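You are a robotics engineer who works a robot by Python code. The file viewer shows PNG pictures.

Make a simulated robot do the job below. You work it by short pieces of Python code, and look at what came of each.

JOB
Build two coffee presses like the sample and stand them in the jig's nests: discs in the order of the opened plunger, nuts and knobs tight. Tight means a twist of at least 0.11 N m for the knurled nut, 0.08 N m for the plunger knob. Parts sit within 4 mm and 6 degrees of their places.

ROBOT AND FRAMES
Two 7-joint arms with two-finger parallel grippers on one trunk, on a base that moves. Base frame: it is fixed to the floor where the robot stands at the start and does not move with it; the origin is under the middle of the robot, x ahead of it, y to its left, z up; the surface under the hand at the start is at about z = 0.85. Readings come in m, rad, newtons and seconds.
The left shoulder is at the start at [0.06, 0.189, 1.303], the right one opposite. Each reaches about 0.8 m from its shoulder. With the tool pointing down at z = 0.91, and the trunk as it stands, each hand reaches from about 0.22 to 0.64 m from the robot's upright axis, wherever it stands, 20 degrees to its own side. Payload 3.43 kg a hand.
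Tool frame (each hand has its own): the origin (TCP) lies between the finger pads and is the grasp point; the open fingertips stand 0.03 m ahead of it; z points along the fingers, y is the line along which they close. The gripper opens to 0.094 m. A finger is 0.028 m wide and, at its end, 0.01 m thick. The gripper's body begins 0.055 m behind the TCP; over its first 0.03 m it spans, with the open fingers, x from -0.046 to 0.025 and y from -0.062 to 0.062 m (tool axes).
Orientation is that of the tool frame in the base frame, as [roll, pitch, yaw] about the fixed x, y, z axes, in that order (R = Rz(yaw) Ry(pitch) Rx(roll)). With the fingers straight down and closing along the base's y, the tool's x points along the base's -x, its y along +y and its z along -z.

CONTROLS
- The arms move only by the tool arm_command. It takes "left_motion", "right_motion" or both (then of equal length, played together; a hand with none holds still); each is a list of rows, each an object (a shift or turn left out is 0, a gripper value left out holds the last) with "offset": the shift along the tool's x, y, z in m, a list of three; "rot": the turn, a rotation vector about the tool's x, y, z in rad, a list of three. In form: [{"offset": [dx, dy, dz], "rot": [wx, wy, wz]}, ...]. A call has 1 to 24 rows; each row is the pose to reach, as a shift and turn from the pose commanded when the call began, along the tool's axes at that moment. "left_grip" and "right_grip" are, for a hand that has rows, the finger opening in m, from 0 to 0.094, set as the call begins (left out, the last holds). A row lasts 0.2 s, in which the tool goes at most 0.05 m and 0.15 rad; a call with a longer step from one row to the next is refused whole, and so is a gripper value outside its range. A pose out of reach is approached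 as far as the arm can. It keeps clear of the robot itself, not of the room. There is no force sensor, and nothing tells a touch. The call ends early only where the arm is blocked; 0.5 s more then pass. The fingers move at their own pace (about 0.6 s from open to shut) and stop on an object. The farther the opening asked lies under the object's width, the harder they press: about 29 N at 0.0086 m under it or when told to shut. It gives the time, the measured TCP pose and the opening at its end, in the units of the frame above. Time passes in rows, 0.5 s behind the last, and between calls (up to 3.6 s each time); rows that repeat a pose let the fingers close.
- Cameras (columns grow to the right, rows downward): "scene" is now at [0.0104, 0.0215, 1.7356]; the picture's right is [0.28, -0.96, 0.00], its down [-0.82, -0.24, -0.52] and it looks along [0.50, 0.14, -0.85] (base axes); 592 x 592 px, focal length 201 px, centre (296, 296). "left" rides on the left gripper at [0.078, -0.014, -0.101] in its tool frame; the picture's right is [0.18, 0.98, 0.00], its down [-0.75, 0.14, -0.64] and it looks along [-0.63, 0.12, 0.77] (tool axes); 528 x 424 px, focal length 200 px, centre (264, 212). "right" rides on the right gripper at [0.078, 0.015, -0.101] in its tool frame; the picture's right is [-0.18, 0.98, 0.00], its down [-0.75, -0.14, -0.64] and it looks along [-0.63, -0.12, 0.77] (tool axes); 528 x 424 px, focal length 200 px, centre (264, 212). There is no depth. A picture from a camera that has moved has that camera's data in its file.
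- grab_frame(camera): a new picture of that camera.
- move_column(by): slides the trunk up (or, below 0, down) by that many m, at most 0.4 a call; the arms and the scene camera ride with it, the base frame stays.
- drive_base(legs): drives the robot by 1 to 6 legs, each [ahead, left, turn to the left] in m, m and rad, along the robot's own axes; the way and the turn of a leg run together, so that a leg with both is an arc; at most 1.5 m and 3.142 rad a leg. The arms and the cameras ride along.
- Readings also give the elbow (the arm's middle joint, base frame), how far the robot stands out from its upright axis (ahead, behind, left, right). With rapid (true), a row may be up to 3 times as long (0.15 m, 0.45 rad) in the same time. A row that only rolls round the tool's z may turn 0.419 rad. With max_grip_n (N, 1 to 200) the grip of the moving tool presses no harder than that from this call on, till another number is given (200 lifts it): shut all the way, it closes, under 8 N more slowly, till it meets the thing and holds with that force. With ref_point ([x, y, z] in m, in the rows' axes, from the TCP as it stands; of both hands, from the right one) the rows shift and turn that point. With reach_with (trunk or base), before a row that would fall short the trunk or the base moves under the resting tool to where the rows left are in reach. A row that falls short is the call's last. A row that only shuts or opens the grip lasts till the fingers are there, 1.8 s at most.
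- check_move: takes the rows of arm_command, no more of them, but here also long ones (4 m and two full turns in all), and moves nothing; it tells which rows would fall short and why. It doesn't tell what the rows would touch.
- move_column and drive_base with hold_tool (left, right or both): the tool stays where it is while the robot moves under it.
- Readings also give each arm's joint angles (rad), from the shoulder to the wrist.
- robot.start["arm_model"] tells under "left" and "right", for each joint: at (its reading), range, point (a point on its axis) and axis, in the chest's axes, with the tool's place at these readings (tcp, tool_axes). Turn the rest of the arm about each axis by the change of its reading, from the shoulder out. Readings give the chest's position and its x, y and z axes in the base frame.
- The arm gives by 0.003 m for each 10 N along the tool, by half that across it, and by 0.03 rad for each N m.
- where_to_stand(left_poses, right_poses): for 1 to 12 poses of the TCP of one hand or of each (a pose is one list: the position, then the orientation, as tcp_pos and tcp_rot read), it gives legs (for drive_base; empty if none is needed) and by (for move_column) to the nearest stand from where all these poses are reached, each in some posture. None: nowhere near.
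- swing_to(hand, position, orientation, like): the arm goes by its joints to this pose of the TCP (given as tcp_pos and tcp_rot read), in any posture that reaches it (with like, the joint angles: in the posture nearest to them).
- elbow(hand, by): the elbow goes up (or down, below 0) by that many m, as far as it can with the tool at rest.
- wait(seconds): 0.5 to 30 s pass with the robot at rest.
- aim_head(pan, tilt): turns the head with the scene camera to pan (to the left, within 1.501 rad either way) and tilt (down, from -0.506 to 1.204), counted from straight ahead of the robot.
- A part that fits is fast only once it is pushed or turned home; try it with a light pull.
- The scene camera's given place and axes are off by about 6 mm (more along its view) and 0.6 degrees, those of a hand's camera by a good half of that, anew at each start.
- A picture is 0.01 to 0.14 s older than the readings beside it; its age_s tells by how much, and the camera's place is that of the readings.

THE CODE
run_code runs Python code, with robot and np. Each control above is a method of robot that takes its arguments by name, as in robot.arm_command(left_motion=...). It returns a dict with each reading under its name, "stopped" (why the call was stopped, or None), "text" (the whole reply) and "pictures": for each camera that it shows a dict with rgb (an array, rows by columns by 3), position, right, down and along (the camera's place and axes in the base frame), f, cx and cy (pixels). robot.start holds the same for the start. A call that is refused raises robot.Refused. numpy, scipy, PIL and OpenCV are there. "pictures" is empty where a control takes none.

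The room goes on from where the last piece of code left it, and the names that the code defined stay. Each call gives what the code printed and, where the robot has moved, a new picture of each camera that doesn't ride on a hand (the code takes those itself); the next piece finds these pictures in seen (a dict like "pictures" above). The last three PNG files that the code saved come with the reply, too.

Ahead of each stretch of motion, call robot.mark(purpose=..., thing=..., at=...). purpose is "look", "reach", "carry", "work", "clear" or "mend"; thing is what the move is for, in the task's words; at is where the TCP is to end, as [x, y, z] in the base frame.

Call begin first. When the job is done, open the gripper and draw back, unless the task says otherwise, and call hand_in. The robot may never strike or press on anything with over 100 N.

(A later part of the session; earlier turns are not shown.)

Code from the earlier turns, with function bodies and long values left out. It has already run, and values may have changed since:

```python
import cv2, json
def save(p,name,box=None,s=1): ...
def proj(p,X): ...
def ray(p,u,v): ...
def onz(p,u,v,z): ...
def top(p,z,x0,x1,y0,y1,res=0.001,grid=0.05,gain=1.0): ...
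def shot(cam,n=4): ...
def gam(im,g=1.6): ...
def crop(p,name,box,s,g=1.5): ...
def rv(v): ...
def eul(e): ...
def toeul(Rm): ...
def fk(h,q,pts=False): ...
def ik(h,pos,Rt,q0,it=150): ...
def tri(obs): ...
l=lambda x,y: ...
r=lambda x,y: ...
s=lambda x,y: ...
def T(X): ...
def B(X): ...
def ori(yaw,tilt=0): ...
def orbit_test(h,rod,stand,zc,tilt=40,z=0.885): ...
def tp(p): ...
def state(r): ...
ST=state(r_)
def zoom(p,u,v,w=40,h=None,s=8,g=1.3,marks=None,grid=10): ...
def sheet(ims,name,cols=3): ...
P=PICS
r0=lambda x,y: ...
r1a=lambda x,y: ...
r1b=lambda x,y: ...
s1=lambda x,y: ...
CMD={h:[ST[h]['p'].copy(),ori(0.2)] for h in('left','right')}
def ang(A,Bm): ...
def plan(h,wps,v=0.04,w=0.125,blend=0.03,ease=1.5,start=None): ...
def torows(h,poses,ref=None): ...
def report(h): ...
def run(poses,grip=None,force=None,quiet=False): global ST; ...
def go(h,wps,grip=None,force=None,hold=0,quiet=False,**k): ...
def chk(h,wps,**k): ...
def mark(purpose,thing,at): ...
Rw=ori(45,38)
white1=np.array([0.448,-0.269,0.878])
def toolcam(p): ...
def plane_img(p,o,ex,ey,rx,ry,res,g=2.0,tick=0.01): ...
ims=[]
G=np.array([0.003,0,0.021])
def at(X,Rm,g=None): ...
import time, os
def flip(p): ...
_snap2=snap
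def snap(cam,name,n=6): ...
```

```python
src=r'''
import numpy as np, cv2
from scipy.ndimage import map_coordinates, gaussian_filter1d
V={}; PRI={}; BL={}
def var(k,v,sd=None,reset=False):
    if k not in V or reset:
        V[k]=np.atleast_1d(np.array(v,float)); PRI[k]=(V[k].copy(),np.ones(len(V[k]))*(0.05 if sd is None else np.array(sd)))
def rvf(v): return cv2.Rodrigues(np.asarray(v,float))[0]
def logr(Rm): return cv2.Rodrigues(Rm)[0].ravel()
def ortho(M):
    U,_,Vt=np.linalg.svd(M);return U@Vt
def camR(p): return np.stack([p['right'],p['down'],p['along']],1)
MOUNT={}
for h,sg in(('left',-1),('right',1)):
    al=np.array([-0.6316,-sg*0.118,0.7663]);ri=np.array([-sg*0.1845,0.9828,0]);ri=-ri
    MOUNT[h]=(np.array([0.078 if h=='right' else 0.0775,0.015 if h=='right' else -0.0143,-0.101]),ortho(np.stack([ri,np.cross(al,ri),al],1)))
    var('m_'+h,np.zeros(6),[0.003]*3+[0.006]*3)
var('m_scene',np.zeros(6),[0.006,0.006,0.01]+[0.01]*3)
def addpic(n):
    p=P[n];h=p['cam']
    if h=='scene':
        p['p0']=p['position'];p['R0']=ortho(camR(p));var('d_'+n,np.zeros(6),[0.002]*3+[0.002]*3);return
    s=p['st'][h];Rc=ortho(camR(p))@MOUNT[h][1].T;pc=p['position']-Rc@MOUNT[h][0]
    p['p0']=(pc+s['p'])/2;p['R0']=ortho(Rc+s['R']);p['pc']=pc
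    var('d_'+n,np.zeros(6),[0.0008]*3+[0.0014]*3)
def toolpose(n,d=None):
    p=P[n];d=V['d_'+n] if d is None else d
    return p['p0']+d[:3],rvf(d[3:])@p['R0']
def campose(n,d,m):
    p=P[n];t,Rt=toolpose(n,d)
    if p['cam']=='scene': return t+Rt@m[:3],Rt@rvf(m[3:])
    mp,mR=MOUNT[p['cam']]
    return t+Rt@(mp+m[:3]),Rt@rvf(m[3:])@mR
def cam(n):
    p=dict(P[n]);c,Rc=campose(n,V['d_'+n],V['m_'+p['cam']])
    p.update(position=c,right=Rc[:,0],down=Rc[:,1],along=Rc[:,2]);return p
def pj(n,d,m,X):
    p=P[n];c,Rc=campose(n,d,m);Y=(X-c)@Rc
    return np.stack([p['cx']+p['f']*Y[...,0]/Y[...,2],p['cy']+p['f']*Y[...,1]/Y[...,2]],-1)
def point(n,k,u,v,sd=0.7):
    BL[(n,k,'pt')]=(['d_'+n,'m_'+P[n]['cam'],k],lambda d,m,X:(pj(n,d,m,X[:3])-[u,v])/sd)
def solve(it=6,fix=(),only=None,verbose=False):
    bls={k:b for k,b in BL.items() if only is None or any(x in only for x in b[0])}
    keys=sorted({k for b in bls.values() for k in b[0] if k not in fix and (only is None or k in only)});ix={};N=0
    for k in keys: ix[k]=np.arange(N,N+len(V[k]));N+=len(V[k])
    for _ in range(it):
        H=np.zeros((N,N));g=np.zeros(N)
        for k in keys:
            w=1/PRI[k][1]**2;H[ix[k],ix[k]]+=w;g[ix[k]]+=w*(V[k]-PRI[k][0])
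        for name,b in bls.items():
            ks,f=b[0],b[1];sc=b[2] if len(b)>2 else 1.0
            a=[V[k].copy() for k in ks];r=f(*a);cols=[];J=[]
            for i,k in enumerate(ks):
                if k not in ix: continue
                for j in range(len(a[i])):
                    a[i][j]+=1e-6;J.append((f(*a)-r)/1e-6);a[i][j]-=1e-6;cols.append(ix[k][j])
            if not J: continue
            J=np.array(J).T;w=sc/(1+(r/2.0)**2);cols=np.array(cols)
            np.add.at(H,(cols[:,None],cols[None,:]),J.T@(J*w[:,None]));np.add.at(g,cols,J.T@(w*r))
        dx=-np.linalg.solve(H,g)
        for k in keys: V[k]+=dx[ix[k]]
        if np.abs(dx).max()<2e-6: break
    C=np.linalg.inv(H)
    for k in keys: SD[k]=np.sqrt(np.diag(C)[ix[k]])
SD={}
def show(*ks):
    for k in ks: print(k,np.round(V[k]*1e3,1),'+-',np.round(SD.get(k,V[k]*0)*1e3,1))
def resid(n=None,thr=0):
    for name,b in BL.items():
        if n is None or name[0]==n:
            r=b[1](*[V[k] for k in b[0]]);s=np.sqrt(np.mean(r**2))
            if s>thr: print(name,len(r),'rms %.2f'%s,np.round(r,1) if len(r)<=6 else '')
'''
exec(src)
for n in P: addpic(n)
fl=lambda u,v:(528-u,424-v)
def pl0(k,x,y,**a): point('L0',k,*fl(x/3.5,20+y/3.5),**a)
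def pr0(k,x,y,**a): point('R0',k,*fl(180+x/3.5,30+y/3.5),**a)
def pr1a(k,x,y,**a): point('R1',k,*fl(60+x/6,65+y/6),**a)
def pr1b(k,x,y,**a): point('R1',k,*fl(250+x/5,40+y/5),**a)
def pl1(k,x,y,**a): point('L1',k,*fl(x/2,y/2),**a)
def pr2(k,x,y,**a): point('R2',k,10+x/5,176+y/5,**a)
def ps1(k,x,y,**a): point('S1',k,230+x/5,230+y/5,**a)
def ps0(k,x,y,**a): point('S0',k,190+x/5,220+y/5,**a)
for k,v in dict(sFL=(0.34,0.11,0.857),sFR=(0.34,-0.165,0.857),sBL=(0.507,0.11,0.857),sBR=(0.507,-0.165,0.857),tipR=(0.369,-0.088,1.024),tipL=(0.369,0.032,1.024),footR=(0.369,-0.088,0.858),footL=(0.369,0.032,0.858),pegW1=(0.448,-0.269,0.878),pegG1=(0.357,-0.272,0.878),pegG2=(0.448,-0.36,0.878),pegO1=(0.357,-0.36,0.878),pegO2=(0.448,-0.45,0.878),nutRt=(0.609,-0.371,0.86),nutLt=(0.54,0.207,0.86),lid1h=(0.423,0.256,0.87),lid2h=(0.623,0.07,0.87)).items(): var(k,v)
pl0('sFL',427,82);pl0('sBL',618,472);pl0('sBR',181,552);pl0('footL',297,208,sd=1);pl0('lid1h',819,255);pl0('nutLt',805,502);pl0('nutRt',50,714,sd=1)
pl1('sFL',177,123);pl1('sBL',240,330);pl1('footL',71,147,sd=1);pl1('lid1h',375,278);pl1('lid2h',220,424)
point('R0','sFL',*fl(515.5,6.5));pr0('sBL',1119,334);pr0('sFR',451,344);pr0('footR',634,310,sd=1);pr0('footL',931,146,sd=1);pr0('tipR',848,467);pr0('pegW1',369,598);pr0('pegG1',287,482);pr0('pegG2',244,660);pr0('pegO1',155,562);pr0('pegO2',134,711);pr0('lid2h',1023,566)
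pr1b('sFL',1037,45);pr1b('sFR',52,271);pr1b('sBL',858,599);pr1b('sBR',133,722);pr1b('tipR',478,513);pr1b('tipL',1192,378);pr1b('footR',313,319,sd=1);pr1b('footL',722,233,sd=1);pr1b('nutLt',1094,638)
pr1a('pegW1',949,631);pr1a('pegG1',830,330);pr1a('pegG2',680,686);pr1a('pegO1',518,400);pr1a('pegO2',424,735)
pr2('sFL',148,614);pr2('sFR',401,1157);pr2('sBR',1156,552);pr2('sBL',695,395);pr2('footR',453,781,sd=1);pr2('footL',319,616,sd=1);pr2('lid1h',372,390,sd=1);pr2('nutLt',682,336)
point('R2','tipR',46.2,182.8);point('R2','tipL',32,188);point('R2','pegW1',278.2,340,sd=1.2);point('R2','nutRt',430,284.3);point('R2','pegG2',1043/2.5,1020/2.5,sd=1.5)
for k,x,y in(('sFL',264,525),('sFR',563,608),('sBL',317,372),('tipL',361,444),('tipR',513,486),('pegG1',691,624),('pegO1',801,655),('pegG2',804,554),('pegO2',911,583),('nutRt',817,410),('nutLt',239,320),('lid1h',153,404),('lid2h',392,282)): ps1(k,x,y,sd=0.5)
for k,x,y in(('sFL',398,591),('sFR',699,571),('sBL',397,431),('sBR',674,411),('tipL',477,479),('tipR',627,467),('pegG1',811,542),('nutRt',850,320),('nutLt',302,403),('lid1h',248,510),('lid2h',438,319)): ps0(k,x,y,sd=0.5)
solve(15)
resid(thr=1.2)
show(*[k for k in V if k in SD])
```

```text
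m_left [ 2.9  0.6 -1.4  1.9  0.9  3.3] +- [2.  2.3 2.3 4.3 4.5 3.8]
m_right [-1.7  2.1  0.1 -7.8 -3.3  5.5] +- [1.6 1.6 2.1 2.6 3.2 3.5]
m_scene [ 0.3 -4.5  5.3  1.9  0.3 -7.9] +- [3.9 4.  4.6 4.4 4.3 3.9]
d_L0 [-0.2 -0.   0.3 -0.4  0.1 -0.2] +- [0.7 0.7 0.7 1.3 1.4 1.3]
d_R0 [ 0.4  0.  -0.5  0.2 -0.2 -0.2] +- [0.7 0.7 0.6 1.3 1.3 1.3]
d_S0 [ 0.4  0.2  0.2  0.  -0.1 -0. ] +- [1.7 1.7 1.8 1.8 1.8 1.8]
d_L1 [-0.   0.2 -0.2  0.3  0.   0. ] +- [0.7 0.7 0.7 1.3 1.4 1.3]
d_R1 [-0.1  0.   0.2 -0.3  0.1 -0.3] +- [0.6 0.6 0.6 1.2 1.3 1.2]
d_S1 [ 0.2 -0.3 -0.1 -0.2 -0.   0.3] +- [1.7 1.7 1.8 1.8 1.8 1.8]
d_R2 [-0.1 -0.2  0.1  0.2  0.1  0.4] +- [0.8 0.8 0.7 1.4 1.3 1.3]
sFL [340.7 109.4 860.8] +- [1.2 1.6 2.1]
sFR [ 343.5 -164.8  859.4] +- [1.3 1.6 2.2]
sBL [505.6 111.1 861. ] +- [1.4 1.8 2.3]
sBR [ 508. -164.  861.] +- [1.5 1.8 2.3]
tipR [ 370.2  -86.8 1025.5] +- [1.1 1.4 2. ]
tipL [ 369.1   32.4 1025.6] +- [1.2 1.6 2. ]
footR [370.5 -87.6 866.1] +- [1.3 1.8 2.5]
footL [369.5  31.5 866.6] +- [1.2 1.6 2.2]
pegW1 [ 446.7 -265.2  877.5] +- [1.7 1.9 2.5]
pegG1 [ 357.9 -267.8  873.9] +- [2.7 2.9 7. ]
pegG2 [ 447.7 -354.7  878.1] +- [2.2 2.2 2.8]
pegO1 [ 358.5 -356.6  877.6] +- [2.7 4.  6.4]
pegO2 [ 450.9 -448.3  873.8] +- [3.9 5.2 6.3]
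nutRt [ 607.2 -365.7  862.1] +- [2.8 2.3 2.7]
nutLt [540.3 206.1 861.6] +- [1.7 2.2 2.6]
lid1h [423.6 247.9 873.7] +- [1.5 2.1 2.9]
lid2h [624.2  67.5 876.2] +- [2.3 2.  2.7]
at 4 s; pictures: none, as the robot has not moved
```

```python
src2=r'''
for h in('left','right','scene'): var('eb_'+h,[0.0],0.3)
EDG={}
def chan(p,c):
    key='ch_'+c
    if key not in p:
        f=p['rgb'].astype(float)
        p[key]={'l':f@[0.3,0.59,0.11],'r':f[...,0],'g':f[...,1],'b':f[...,2],'rb':f[...,0]-f[...,2],'rg':f[...,0]-f[...,1]}[c]
    return p[key]
def findedge(p,uv,nn,pol,c='l',rng=2.5,minc=12):
    """pol=+1: bright on the inner side (against the normal)"""
    t=np.arange(-rng-1.5,rng+1.51,0.25);S=uv[:,None]+t[None,:,None]*nn[:,None]
    tg=np.stack([-nn[:,1],nn[:,0]],1);I=0
    for o in(-0.6,0,0.6):
        Q=S+o*tg[:,None];I=I+map_coordinates(chan(p,c),[Q[...,1]-0.5,Q[...,0]-0.5],order=1,mode='nearest')/3
    g=-gaussian_filter1d(I,2.0,axis=1,order=1)*4
    g=np.abs(g) if pol==0 else g*pol
    gi=g[:,6:-6];k=gi.argmax(1)+6;i=np.arange(len(k));a,b,c_=g[i,k-1],g[i,k],g[i,k+1]
    off=t[k]+0.25*0.5*(a-c_)/np.minimum(a-2*b+c_,-1e-9)
    H,W=p['rgb'].shape[:2]
    ok=(b>minc)&(b>=a)&(b>=c_)&(uv[:,0]>3)&(uv[:,0]<W-3)&(uv[:,1]>3)&(uv[:,1]<H-3)
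    return uv+off[:,None]*nn,ok
def handmask(n,uv):
    p=P[n]
    if p['cam']=='scene': return np.ones(len(uv),bool)
    if 'mask' not in p:
        h=p['cam'];w=p['st'][h]['w']/2;m=np.zeros(p['rgb'].shape[:2],np.uint8);t,Rt=toolpose(n)
        def box(x0,x1,y0,y1,z0,z1):
            X=np.array([[x,y,z] for x in(x0,x1) for y in(y0,y1) for z in(z0,z1)])@Rt.T+t
            q=pj(n,V['d_'+n],V['m_'+h],X);cv2.fillConvexPoly(m,cv2.convexHull(np.round(q).astype(np.int32)),1)
        for sg in(-1,1):
            box(-0.0145,0.0145,sg*(w-0.0005),sg*(w+0.010),-0.01,0.030);box(-0.016,0.016,sg*w,sg*(w+0.02),-0.055,0.010);box(-0.02,0.02,sg*w,sg*(w+0.024),-0.065,-0.04)
        box(-0.02,0.026,-0.062,0.062,-0.085,-0.054);m[:125]=1
        p['mask']=cv2.dilate(m,np.ones((5,5),np.uint8))
    H,W=p['mask'].shape
    return p['mask'][np.clip(uv[:,1],0,H-1).astype(int),np.clip(uv[:,0],0,W-1).astype(int)]==0
def curve(n,name,keys,fn,pol,c='l',sel=None,rng=2.5,minc=10,sd=0.35,ok_fn=None,neff=14,mask=True):
    """fn(*vals)->(X,Xout): points and points a little outward"""
    h=P[n]['cam'];vals=[V[k] for k in keys];X,Xo,Xt=fn(*vals);d,m=V['d_'+n],V['m_'+h]
    cc=cam(n);front=(X-cc['position'])@cc['along']>0.03
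    uv=pj(n,d,m,X);tg=pj(n,d,m,Xt)-uv;tg/=np.linalg.norm(tg,axis=1)[:,None]+1e-12
    nn=np.stack([tg[:,1],-tg[:,0]],1);nn*=np.sign(((pj(n,d,m,Xo)-uv)*nn).sum(1))[:,None]
    e,ok=findedge(P[n],uv,nn,pol,c,rng,minc);ok&=front
    if mask: ok&=handmask(n,uv)
    if sel is not None: ok&=sel
    if ok_fn is not None: ok&=ok_fn(e,nn)
    BL.pop((n,name,'e'),None);EDG.pop((n,name),None)
    if ok.sum()<4: return 0
    e=e[ok];nn=nn[ok];EDG[(n,name)]=e
    BL[(n,name,'e')]=(['d_'+n,'m_'+h,'eb_'+h]+list(keys),lambda d,m,eb,*v:(((pj(n,d,m,fn(*v)[0][ok])-e)*nn).sum(1)+pol*eb[0])/sd,min(1,neff/ok.sum()))
    return ok.sum()
TH=np.linspace(0,2*np.pi,72,endpoint=False);CS=np.stack([np.cos(TH),np.sin(TH),0*TH],1);CT=np.stack([-np.sin(TH),np.cos(TH),0*TH],1)
def circ(n,name,keys,f,pol,side=None,axes=None,**k):
    def fn(*v):
        o=f(*v);c,r=np.asarray(o[0]),o[1];A=o[2] if len(o)>2 else np.eye(3)
        X=c+r*CS@A.T;return X,X+1e-4*CS@A.T,X+1e-4*CT@A.T
    X,Xo,_=fn(*[V[q] for q in keys]);dv=cam(n)['position']-X;dv/=np.linalg.norm(dv,axis=1)[:,None]
    s=((Xo-X)*1e4*dv).sum(1);sel=None if side is None else (s>0.02 if side=='near' else s<-0.02)
    if 'sel' in k: s2=k.pop('sel');sel=s2 if sel is None else sel&s2
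    return curve(n,name,keys,fn,pol,sel=sel,**k)
def rodedges(n,name,keys,f,t0=0.15,t1=0.9,pol=0,**k):
    cp=cam(n)['position'];ts=np.linspace(t0,t1,40)[:,None]
    for sg in(1,-1):
        def fn(*v,sg=sg):
            a,b,r=f(*v);ax=(b-a)/np.linalg.norm(b-a);s=np.cross(ax,a-cp);dist=np.linalg.norm(s);s=sg*s/dist
            tow=np.cross(s,ax);tow*=np.sign(tow@(cp-a));q=min(r/dist,0.9);s2=s*np.sqrt(1-q*q)+tow*q
            X=a+ts*(b-a)+r*s2;return X,X+1e-4*s,X+1e-4*ax
        curve(n,name+str(sg),keys,fn,pol,**k)
def overlay(n,u,v,w,h,s,g=1.3,extra=None):
    pts=[e for k,e in EDG.items() if k[0]==n]
    if extra is not None: pts=[proj(cam(n),np.asarray(extra).reshape(-1,3))]
    return zoom(P[n],u,v,w,h,s,g,np.concatenate(pts) if pts else None)
def ring3(c,r): return np.asarray(c)+r*CS
def jig(n,rng=2.0,which=('ringR','ringL','sockR','sockL'),rods='RL'):
    for k in which:
        if k[:4]=='ring':
            circ(n,k+'o',[k,'ringd'],lambda c,d:([c[0],c[1],d[0]],d[1]),1,c='r',rng=rng,minc=20)
            circ(n,k+'i',[k,'ringd'],lambda c,d:([c[0],c[1],d[0]],d[2]),-1,c='r',rng=rng,minc=20)
        else: circ(n,k,[k,'sockd'],lambda c,d:([c[0],c[1],d[0]],d[1]),1,c='r',rng=rng,minc=20)
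    for s in rods: rodedges(n,'rod'+s,['foot'+s,'tip'+s,'rodr'],lambda a,b,r:(a,b,r[0]),rng=1.5,minc=8,sd=0.5,neff=6)
def disc(n,k,rng=2.0):
    d='d'+k[0];c='l' if k[0]=='W' else 'r'
    circ(n,k+'t',[k,d],lambda c,d:([c[0],c[1],d[0]],d[2]),1,'far',c=c,rng=rng,minc=8)
    circ(n,k+'b',[k,d],lambda c,d:([c[0],c[1],d[0]-d[1]],d[2]),1,'near',c=c,rng=rng,minc=8)
'''
exec(src2)
var('ringR',[0.459,-0.103]);var('ringL',[0.458,0.048]);var('ringd',[0.864,0.0495,0.0435])
var('sockR',V['footR'][:2]);var('sockL',V['footL'][:2]);var('sockd',[0.865,0.027]);var('rodr',[0.003],0.0005)
for k in('W1','G1','G2','O1','O2'): var(k,V['peg'+k][:2])
var('W2',[0.359,-0.445])
for k in'WGO': var('d'+k,[0.875,0.005,0.0345],[0.01,0.002,0.003])
ex=np.concatenate([ring3([*V[k],0.864],r) for k in('ringR','ringL') for r in(0.0495,0.0435)]+[ring3([*V[k],0.865],0.027) for k in('sockR','sockL')]+[ring3([*V[k],0.875],0.0345) for k in('W1','G1','G2','O1','O2','W2')])
sheet([overlay('R1',280,300,380,170,3,extra=ex),overlay('R2',230,330,420,188,3,extra=ex)],'a.png',1)
```

```text
at 4 s; pictures: a.png
```

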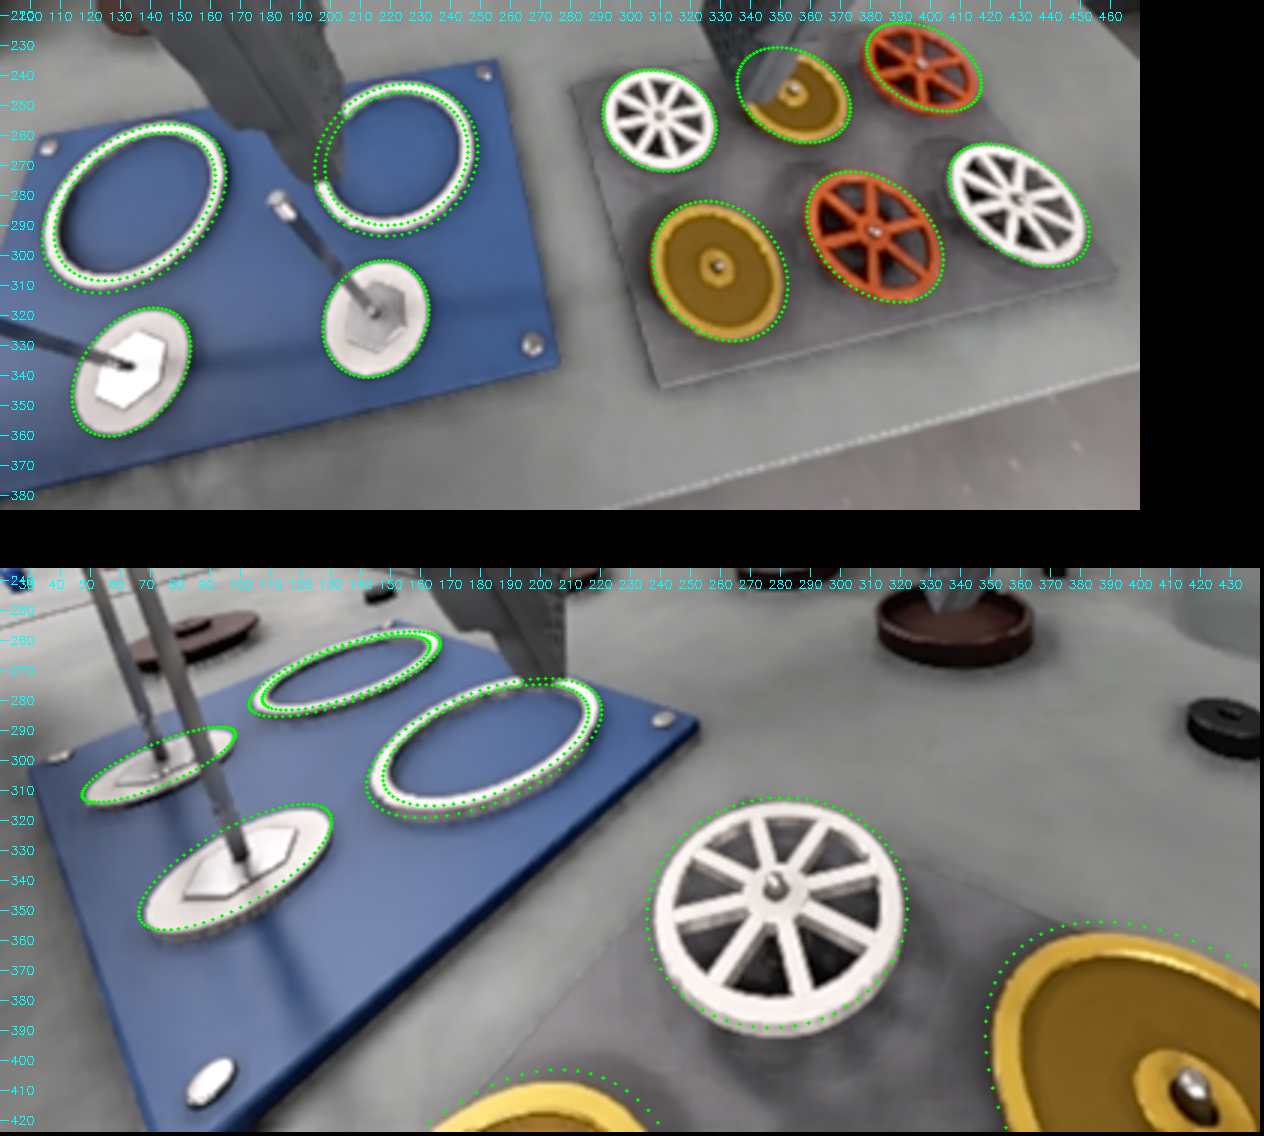

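```python
V['ringd'][:]=[0.864,0.048,0.042];V['sockd'][0]=0.863;V['ringR'][0]=0.460;V['ringL'][0]=0.459
for k in'WGO':V['d'+k][2]=0.0335
V['dG'][0]=0.873
for it,rng in enumerate((3,2,1.5,1.5)):
    for n in('R0','R1','R2','L0','L1'): jig(n,rng,rods='RL' if n[0]=='R' else 'L')
    for k in('W1','G1','G2','O1','O2'): disc('R0',k,rng)
    for k in('W1','W2','G1','G2','O1','O2'): disc('R1',k,rng)
    for k in('W1','G1','G2'): disc('R2',k,rng+1)
    for n in('S0','S1'):
        for k in('sockR','sockL'): circ(n,k,[k,'sockd'],lambda c,d:([c[0],c[1],d[0]],d[1]),1,c='r',rng=1,minc=20,neff=5)
    solve(5)
resid(thr=1.3)
show(*[k for k in V if k in SD])
sheet([overlay('R1',250,300,440,170,3),overlay('R2',250,300,480,248,3)],'a.png',1)
```

```text
('R1', 'W2b', 'e') 33 rms 1.45 
('R2', 'W1b', 'e') 30 rms 2.92 
m_left [ 5.  -0.8 -0.6 -2.4 -4.5  4.3] +- [1.6 1.9 2.  2.  2.2 2.6]
m_right [-1.9  2.7 -1.8 -6.1  2.8 10.2] +- [1.2 1.4 1.8 1.3 1.5 2.5]
m_scene [-0.8 -6.4  3.4 -0.8  1.9 -5.5] +- [3.6 3.9 4.3 4.2 3.9 3.2]
d_L0 [-0.5 -0.   0.2 -0.3 -0.1 -0.2] +- [0.7 0.6 0.7 1.2 1.3 1.1]
d_R0 [ 0.3  0.3 -0.5 -0.5 -0.5 -0.6] +- [0.6 0.6 0.5 1.1 1.1 0.9]
d_S0 [ 0.4  0.2  0.2 -0.1  0.   0. ] +- [1.7 1.7 1.8 1.8 1.7 1.8]
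d_L1 [ 0.1  0.2 -0.2  0.4 -0.2 -0. ] +- [0.7 0.7 0.7 1.2 1.3 1.1]
d_R1 [ 0.1  0.1  0.2 -0.6  0.7 -0.9] +- [0.6 0.6 0.5 1.  1.1 0.9]
d_S1 [ 0.3 -0.1  0.  -0.   0.   0.1] +- [1.7 1.7 1.8 1.8 1.7 1.8]
d_R2 [-0.1 -0.5  0.2  0.2  0.4  1.4] +- [0.7 0.7 0.6 1.2 1.2 1. ]
sFL [340.4 110.2 860.6] +- [1.  1.4 1.8]
sFR [ 342.2 -164.9  859.7] +- [1.  1.5 1.9]
sBL [505.7 110.8 860.1] +- [1.2 1.5 1.9]
sBR [ 507.5 -164.7  860. ] +- [1.3 1.6 1.9]
tipR [ 370.3  -87.1 1026.1] +- [0.9 1.2 1.7]
tipL [ 369.6   32.6 1026.1] +- [0.9 1.3 1.7]
footR [369.9 -87.5 866. ] +- [0.9 1.2 2.1]
footL [369.1  32.  866. ] +- [0.9 1.3 1.9]
pegW1 [ 445.2 -266.2  877.7] +- [1.6 1.7 2.3]
pegG1 [ 355.3 -267.7  876.1] +- [2.3 2.6 6.6]
pegG2 [ 445.7 -355.9  878.8] +- [1.8 1.9 2.5]
pegO1 [ 355.4 -356.4  880. ] +- [2.2 3.7 5.9]
pegO2 [ 447.5 -448.7  875.2] +- [3.4 4.9 5.9]
nutRt [ 607.  -367.8  861.1] +- [2.2 2.1 2.1]
nutLt [540.9 205.8 860. ] +- [1.6 1.9 2.2]
lid1h [423.3 248.  873.4] +- [1.4 1.9 2.6]
lid2h [624.5  66.5 875. ] +- [2.  1.7 2.2]
eb_left [131.1] +- [56.2]
eb_right [365.3] +- [44.9]
eb_scene [63.2] +- [79.3]
ringR [ 459.5 -102. ] +- [0.9 1.3]
ringL [458.8  47.7] +- [1.  1.3]
ringd [864.6  47.8  42.5] +- [1.7 0.2 0.2]
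sockR [369.7 -87.5] +- [0.9 1.2]
sockL [369.   32.2] +- [0.9 1.2]
sockd [863.   25.8] +- [1.7 0.1]
rodr [2.6] +- [0.1]
W1 [ 445.5 -267. ] +- [1.  1.6]
G1 [ 355.8 -267.2] +- [1.1 1.6]
G2 [ 446.  -356.4] +- [1.2 1.9]
O1 [ 356.3 -357.6] +- [1.2 2. ]
O2 [ 446.8 -447. ] +- [1.5 2.4]
W2 [ 356.8 -448.1] +- [1.3 2.2]
dW [874.8   3.7  32.5] +- [1.7 0.4 0.2]
dG [873.8   1.1  33.1] +- [1.7 0.5 0.2]
dO [876.4   2.4  33.5] +- [2.  0.5 0.2]
at 4 s; pictures: a.png
```

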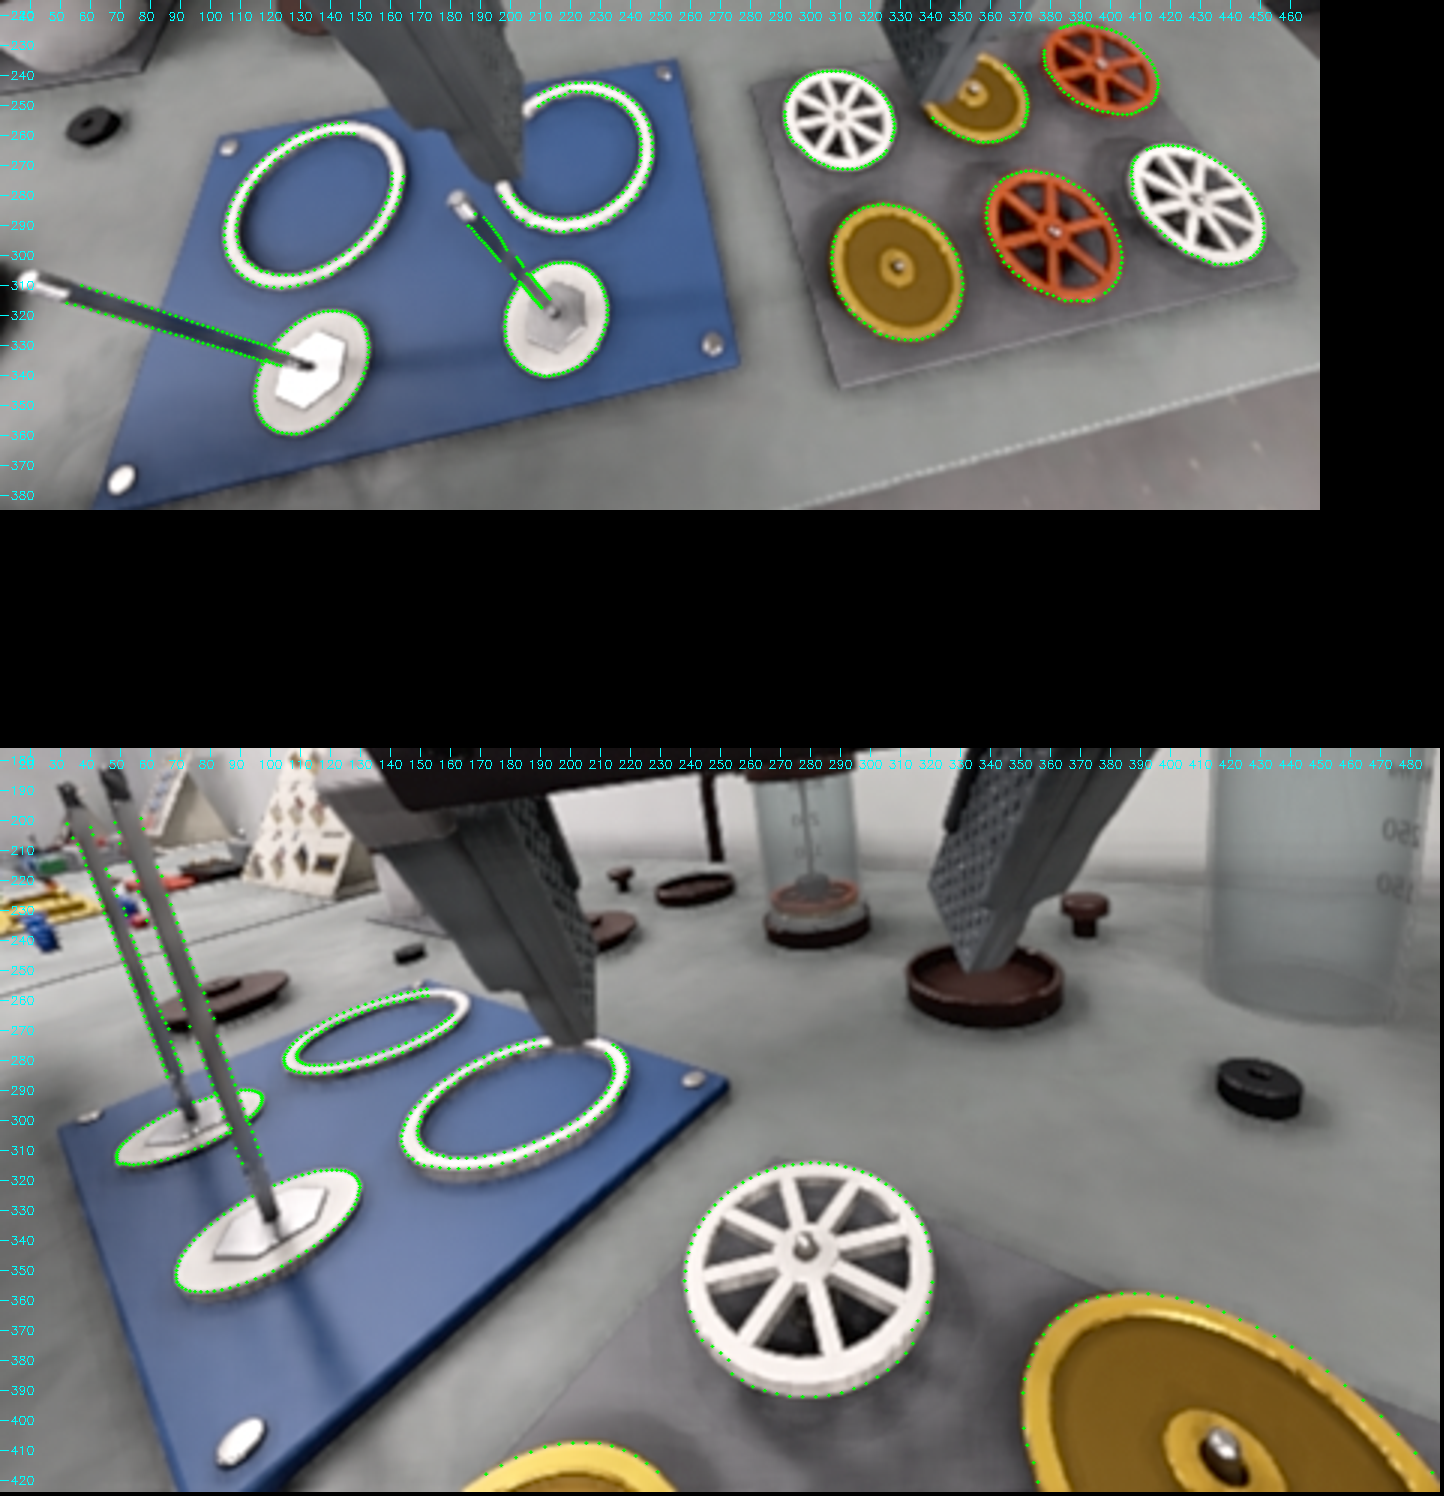

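```python
def tool2w(n,X):
    t,Rt=toolpose(n);return np.asarray(X)@Rt.T+t
ims=[]
for n in('R2','R1','L1'):
    w=P[n]['st'][P[n]['cam']]['w']/2
    for sg in(1,-1):
        X=tool2w(n,[[0.0125,sg*w,0.029],[-0.0125,sg*w,0.029],[0.0125,sg*w,0.005],[-0.0125,sg*w,0.005]]);uv=proj(cam(n),X);c=uv[:2].mean(0);print(n,sg,uv[:2].ravel())
        ims.append(zoom(P[n],c[0],c[1]-5,50,60,9,1.6,uv,5))
sheet(ims,'a.png',3)
```

```text
R2 1 [209.815  270.6379 209.0154 240.105 ]
R2 -1 [329.9192 248.3377 317.6928 221.8958]
R1 1 [205.3912 271.4593 205.0425 240.7706]
R1 -1 [333.7182 247.6323 321.1563 221.3155]
L1 1 [200.1901 242.9486 211.6451 217.5243]
L1 -1 [326.7462 263.6471 326.1422 234.329 ]
at 4 s; pictures: a.png
```

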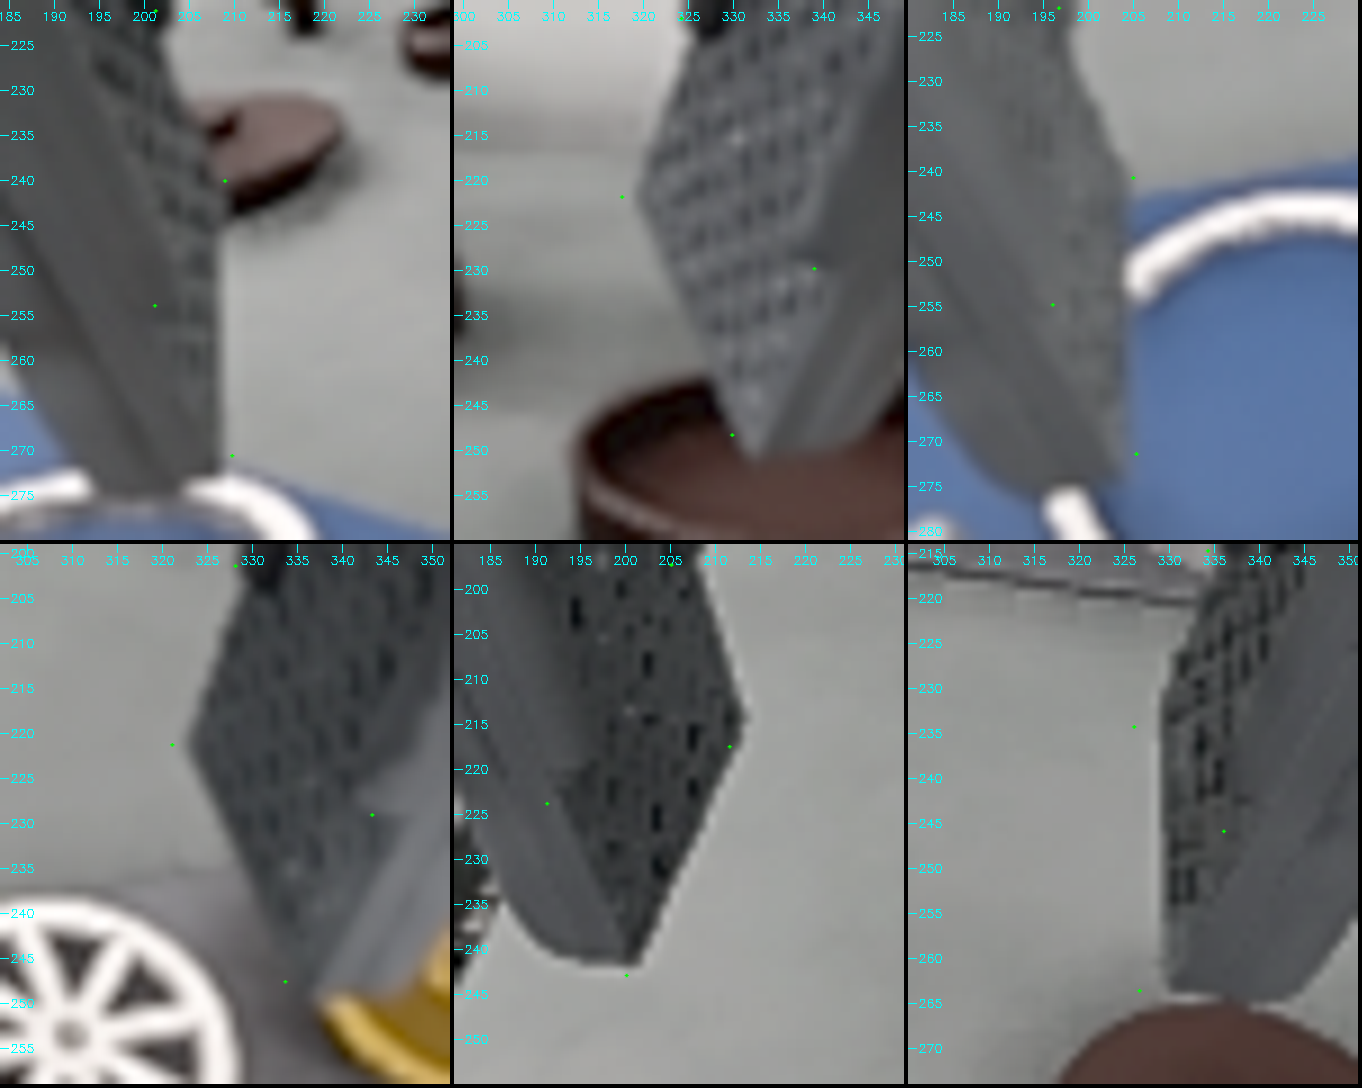

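```python
var('pad',[0.0135,0.030,0.0],[0.001,0.0007,0.0006])
def padpt(n,sx,sy,u,v,sd=0.7):
    h=P[n]['cam'];w=P[n]['st'][h]['w']/2
    def f(m,pad):
        t,Rt=toolpose(n,np.zeros(6));return (pj(n,np.zeros(6),m,t+Rt@[sx*pad[0],sy*(w+pad[2]),pad[1]])-[u,v])/sd
    BL[(n,'pad%d%d'%(sx,sy),'pt')]=(['m_'+h,'pad'],f)
for a in [('R2',1,1,208.6,275.3),('R2',-1,1,208.3,238.5,1.2),('R2',1,-1,332,251.3),('R2',-1,-1,319,221.5),('R1',1,1,204,276),('R1',-1,1,204.6,239,1.2),('R1',1,-1,337,250),('R1',-1,-1,322.7,221),('L1',1,1,201.7,242),('L1',-1,1,213.7,214.3),('L1',1,-1,329.5,264),('L1',-1,-1,329,232,1.2)]: padpt(*a)
EPOCH={'left':'G_left0','right':'G_right0'}
C0=np.array([0.4,-0.05,0.95])
def tiecmd(n,sd=(0.0005,0.002)):
    h=P[n]['cam'];g=EPOCH[h];var(g,np.zeros(6),[0.003]*3+[0.005]*3);pc,Rc=P[n]['cmd'][h]
    def f(d,Gv):
        t,Rt=toolpose(n,d);Rg=rvf(Gv[3:])
        return np.r_[(t-(C0+Rg@(pc-C0)+Gv[:3]))/sd[0],logr(Rt@(Rg@Rc).T)/sd[1]]
    BL[(n,'cmd','c')]=(['d_'+n,g],f)
tiecmd('R1');tiecmd('R2')
def disc(n,k,rng=2.0,near=True):
    d='d'+k[0];c='l' if k[0]=='W' else 'r'
    circ(n,k+'t',[k,d],lambda c,d:([c[0],c[1],d[0]],d[2]),1,'far',c=c,rng=rng,minc=8)
    if near: circ(n,k+'b',[k,d],lambda c,d:([c[0],c[1],d[0]-d[1]],d[2]),1,'near',c=c,rng=rng,minc=8)
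V['dW'][1]=0.006
disc('R2','W1',1.2)
solve(8);resid(thr=1.2)
show('m_left','m_right','pad','G_right0','d_R0','d_R1','d_R2','tipR','tipL','footR','footL','W1','dW','sockd','ringd')
```

```text
('R2', 'lid1h', 'pt') 2 rms 1.31 [-1.7  0.6]
('R1', 'W2b', 'e') 33 rms 1.34 
('R2', 'W1b', 'e') 15 rms 1.69 
m_left [ 7.4  0.1 -0.5 -2.  -5.8  0.2] +- [0.7 0.5 0.9 1.7 2.1 1.7]
m_right [-2.4  2.4 -1.5 -7.8  1.3  6.2] +- [0.5 0.4 0.8 1.2 1.4 1.6]
pad [14.1 29.7  1. ] +- [0.2 0.6 0.3]
G_right0 [-0.1  0.5  0.  -1.1  3.1  0.3] +- [0.6 0.6 0.6 1.6 1.5 1.5]
d_R0 [ 0.   0.3 -0.6 -0.3 -0.1 -0.1] +- [0.5 0.5 0.5 1.  1.1 0.9]
d_R1 [-0.4  0.1  0.3 -0.5  0.8 -0.5] +- [0.5 0.5 0.5 1.  1.  0.9]
d_R2 [0.2 0.  0.  0.3 0.5 1. ] +- [0.5 0.6 0.5 1.  1.1 1. ]
tipR [ 370.1  -86.7 1026.2] +- [0.6 0.5 0.9]
tipL [ 369.1   33.2 1026.2] +- [0.6 0.7 1. ]
footR [370.  -86.8 866.1] +- [0.7 0.5 1.4]
footL [368.8  32.8 866.1] +- [0.6 0.6 1.1]
W1 [ 446.3 -265.8] +- [0.7 0.6]
dW [874.9   2.9  32.6] +- [0.8 0.4 0.1]
sockd [863.1  25.8] +- [0.8 0.1]
ringd [864.8  47.8  42.5] +- [0.8 0.1 0.1]
at 4 s; pictures: none, as the robot has not moved
```

```python
def reanchor(h):
    g=EPOCH[h];Gv=V[g].copy();Rg=rvf(Gv[3:])
    f=lambda c:[C0+Rg@(c[0]-C0)+Gv[:3],Rg@c[1]]
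    CMD[h]=f(CMD[h]);V[g][:]=0
    for k in list(BL):
        if k[1]=='cmd' and BL[k][0][1]==g:
            P[k[0]]['cmd'][h]=f(P[k[0]]['cmd'][h]);tiecmd(k[0],P[k[0]].get('tiesd',(0.0005,0.002)))
reanchor('right')
G=np.array([0.005,0,0.0235])
Xw=np.array([*V['W1'],0.8728])
mark('reach','white disc',at(Xw,Rw)[0])
go('right',[at(Xw+[0,0,0.02],Rw)+(0.03,),at(Xw,Rw)+(0.012,)],grip=0.082)
def look(h,n,tie=True):
    snap(h,n);addpic(n)
    if tie: tiecmd(n)
look('right','R3')
sheet([overlay('R3',264,270,400,220,3.0 and 3,extra=np.r_[ring3([*V['W1'],V['dW'][0]],0.0326),ring3([*V['ringR'],V['ringd'][0]],0.0478),ring3([*V['sockR'],V['sockd'][0]],0.0258)])],'a.png')
```

```text
right t=6.1 p [ 0.4377 -0.2738  0.8962] dev mm [-1.2 -0.6  1.8] mrad [0.4 3.6 0.4] w 0.0817 q [ 0.43  0.58  1.49  0.92  1.74  0.62 -2.91]
at 6 s; pictures: scene, a.png
```

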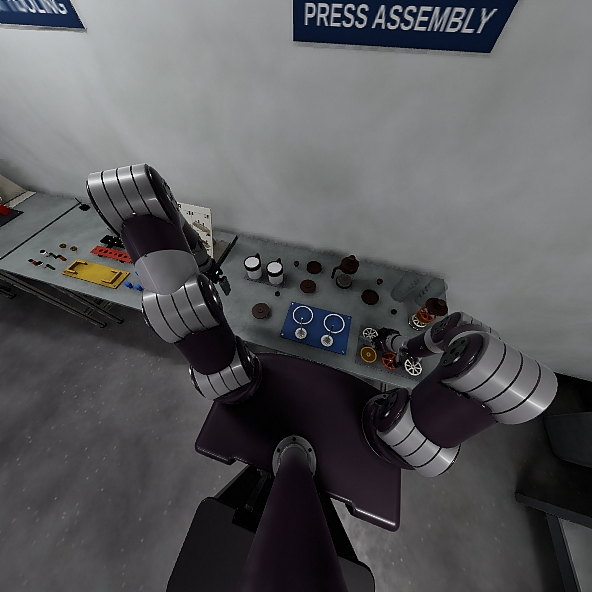

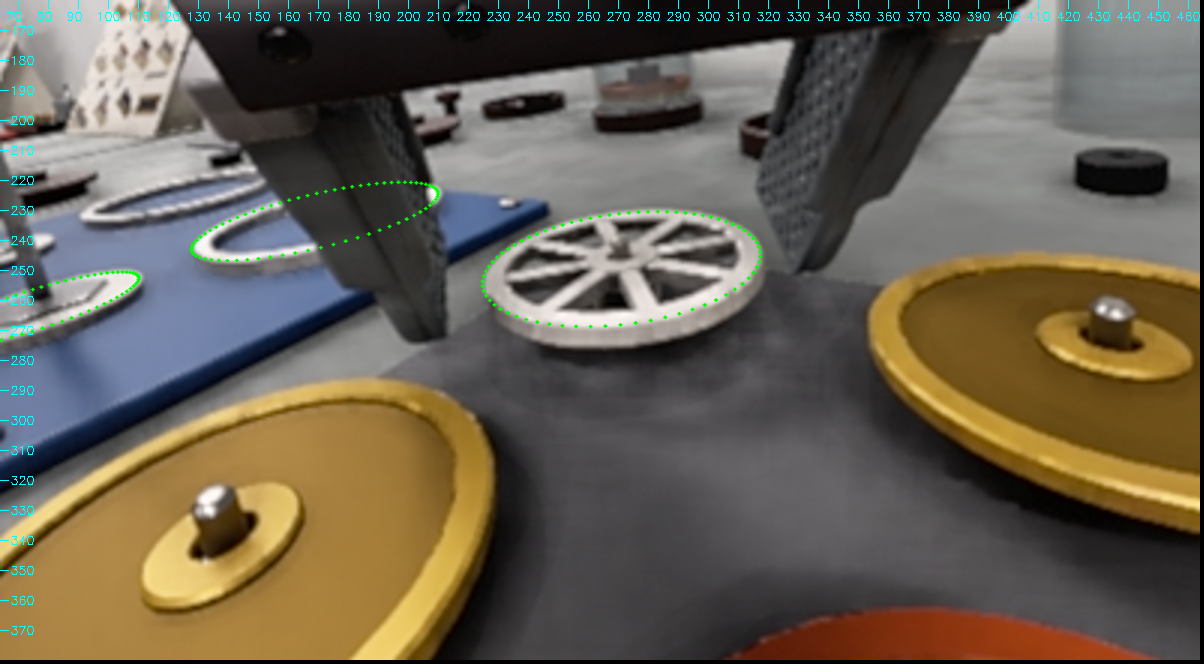

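```python
V['dG'][:2]=[0.874,0.003];V['dO'][1]=0.005;V['dW'][1]=0.005
for k in('W1','W2','G1','G2','O1','O2'):
    for n in('R0','R1'): BL.pop((n,k+'b','e'),None)
for rng in(2.5,1.5,1.5):
    jig('R3',rng)
    for k in('W1','G1','G2'): disc('R3',k,rng)
    disc('R3','O1',rng+2,near=False)
    disc('R2','W1',1.5)
    solve(5)
resid(thr=1.2)
show('m_right','G_right0','d_R3','tipR','tipL','footR','footL','W1','G1','G2','O1','dW','dG','dO','sockd','ringd','rodr','eb_right')
for n in('R1','R2','R3'):
    t,Rt=toolpose(n);c=P[n]['cmd']['right'];print(n,'fit-cmd',(t-c[0])*1e3,logr(Rt@c[1].T)*1e3,'tcp-cmd',(P[n]['st']['right']['p']-c[0])*1e3,'cam-cmd',(P[n]['pc']-c[0])*1e3)
sheet([overlay('R3',264,290,528,268,3)],'a.png')
c=cam('R3')
print('hole',onz(c,60+185/3,160+545/3,0.874)-onz(c,60+254/3,160+520/3,0.874), onz(c,64+1078/3,160+338/3,0.874)-onz(c,64+1146/3,160+345/3,0.874))
Xr=V['tipR']+[0,0,0.010]
wp=[at(Xw+[0,0,0.03],Rw)+(0.02,),at(Xw+[-0.02,0.04,0.17],Rw),at(Xr+[0,0,0.015],Rw),at(Xr,Rw)]
chk('right',wp+[at([*Xr[:2],0.877],Rw)])
```

```text
('R0', 'tipR', 'pt') 2 rms 1.24 [ 1.8 -0.1]
('R2', 'lid1h', 'pt') 2 rms 1.43 [-1.9  0.7]
('R2', 'G2b', 'e') 4 rms 1.63 [-1.5 -0.2  2.5  1.4]
('R3', 'G1b', 'e') 4 rms 3.55 [ 5.5  3.8  2.1 -1.3]
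('R2', 'W1b', 'e') 28 rms 1.23 
m_right [-2.5  2.4 -1.5 -8.   0.6  5.9] +- [0.5 0.3 0.8 1.  1.1 1.4]
G_right0 [-0.2 -0.2  0.3 -0.3  1.1 -0.2] +- [0.5 0.5 0.6 1.3 1.3 1.3]
d_R3 [-0.2  0.1 -0.  -0.7  1.   0.5] +- [0.4 0.4 0.4 0.8 0.9 0.8]
tipR [ 370.3  -86.9 1026.3] +- [0.6 0.5 0.9]
tipL [ 369.2   33.1 1026.4] +- [0.6 0.7 0.9]
footR [370.4 -86.9 866.2] +- [0.6 0.5 1.3]
footL [369.1  32.8 866. ] +- [0.6 0.6 1.1]
W1 [ 446.8 -265.7] +- [0.6 0.5]
G1 [ 357.1 -266.4] +- [0.7 0.5]
G2 [ 447.8 -355.4] +- [0.7 0.7]
O1 [ 357.9 -356.2] +- [0.8 0.6]
dW [874.7   4.3  32.4] +- [0.7 0.2 0.1]
dG [873.6   3.5  32.8] +- [0.7 0.2 0.1]
dO [876.3   5.   33.3] +- [0.8 2.  0.2]
sockd [863.   25.5] +- [0.7 0.1]
ringd [864.7  47.5  42.9] +- [0.7 0.1 0.1]
rodr [2.6] +- [0.]
eb_right [587.1] +- [42.7]
R1 fit-cmd [0.2236 0.1971 0.4217] [-1.4569 -0.911  -0.0775] tcp-cmd [-0.4163 -0.7088 -0.272 ] cam-cmd [1.5262 1.1958 0.3464]
R2 fit-cmd [-0.1173 -0.6031 -0.459 ] [ 1.2645 -0.2302  0.0625] tcp-cmd [-0.5889 -0.7078  0.2573] cam-cmd [-0.1567  0.036  -1.0481]
R3 fit-cmd [-0.8034 -0.23    1.4199] [-0.0758  3.7048  0.3363] tcp-cmd [-1.1706 -0.587   1.8034] cam-cmd [0.0387 0.0037 1.1254]
hole [-0.0065  0.0039  0.    ] [-0.0014  0.0079  0.    ]
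15 rows: right hand would fall short: row 12, 13, 14, 15 (row 12: joint 3, 7 at its end (1 is at the shoulder); short by 0.029 m and 0.0 rad; another posture of the arm reaches the last pose; with reach_with the robot looks for a place from which the rows are in reach)
at 6 s; pictures: scene, a.png
```

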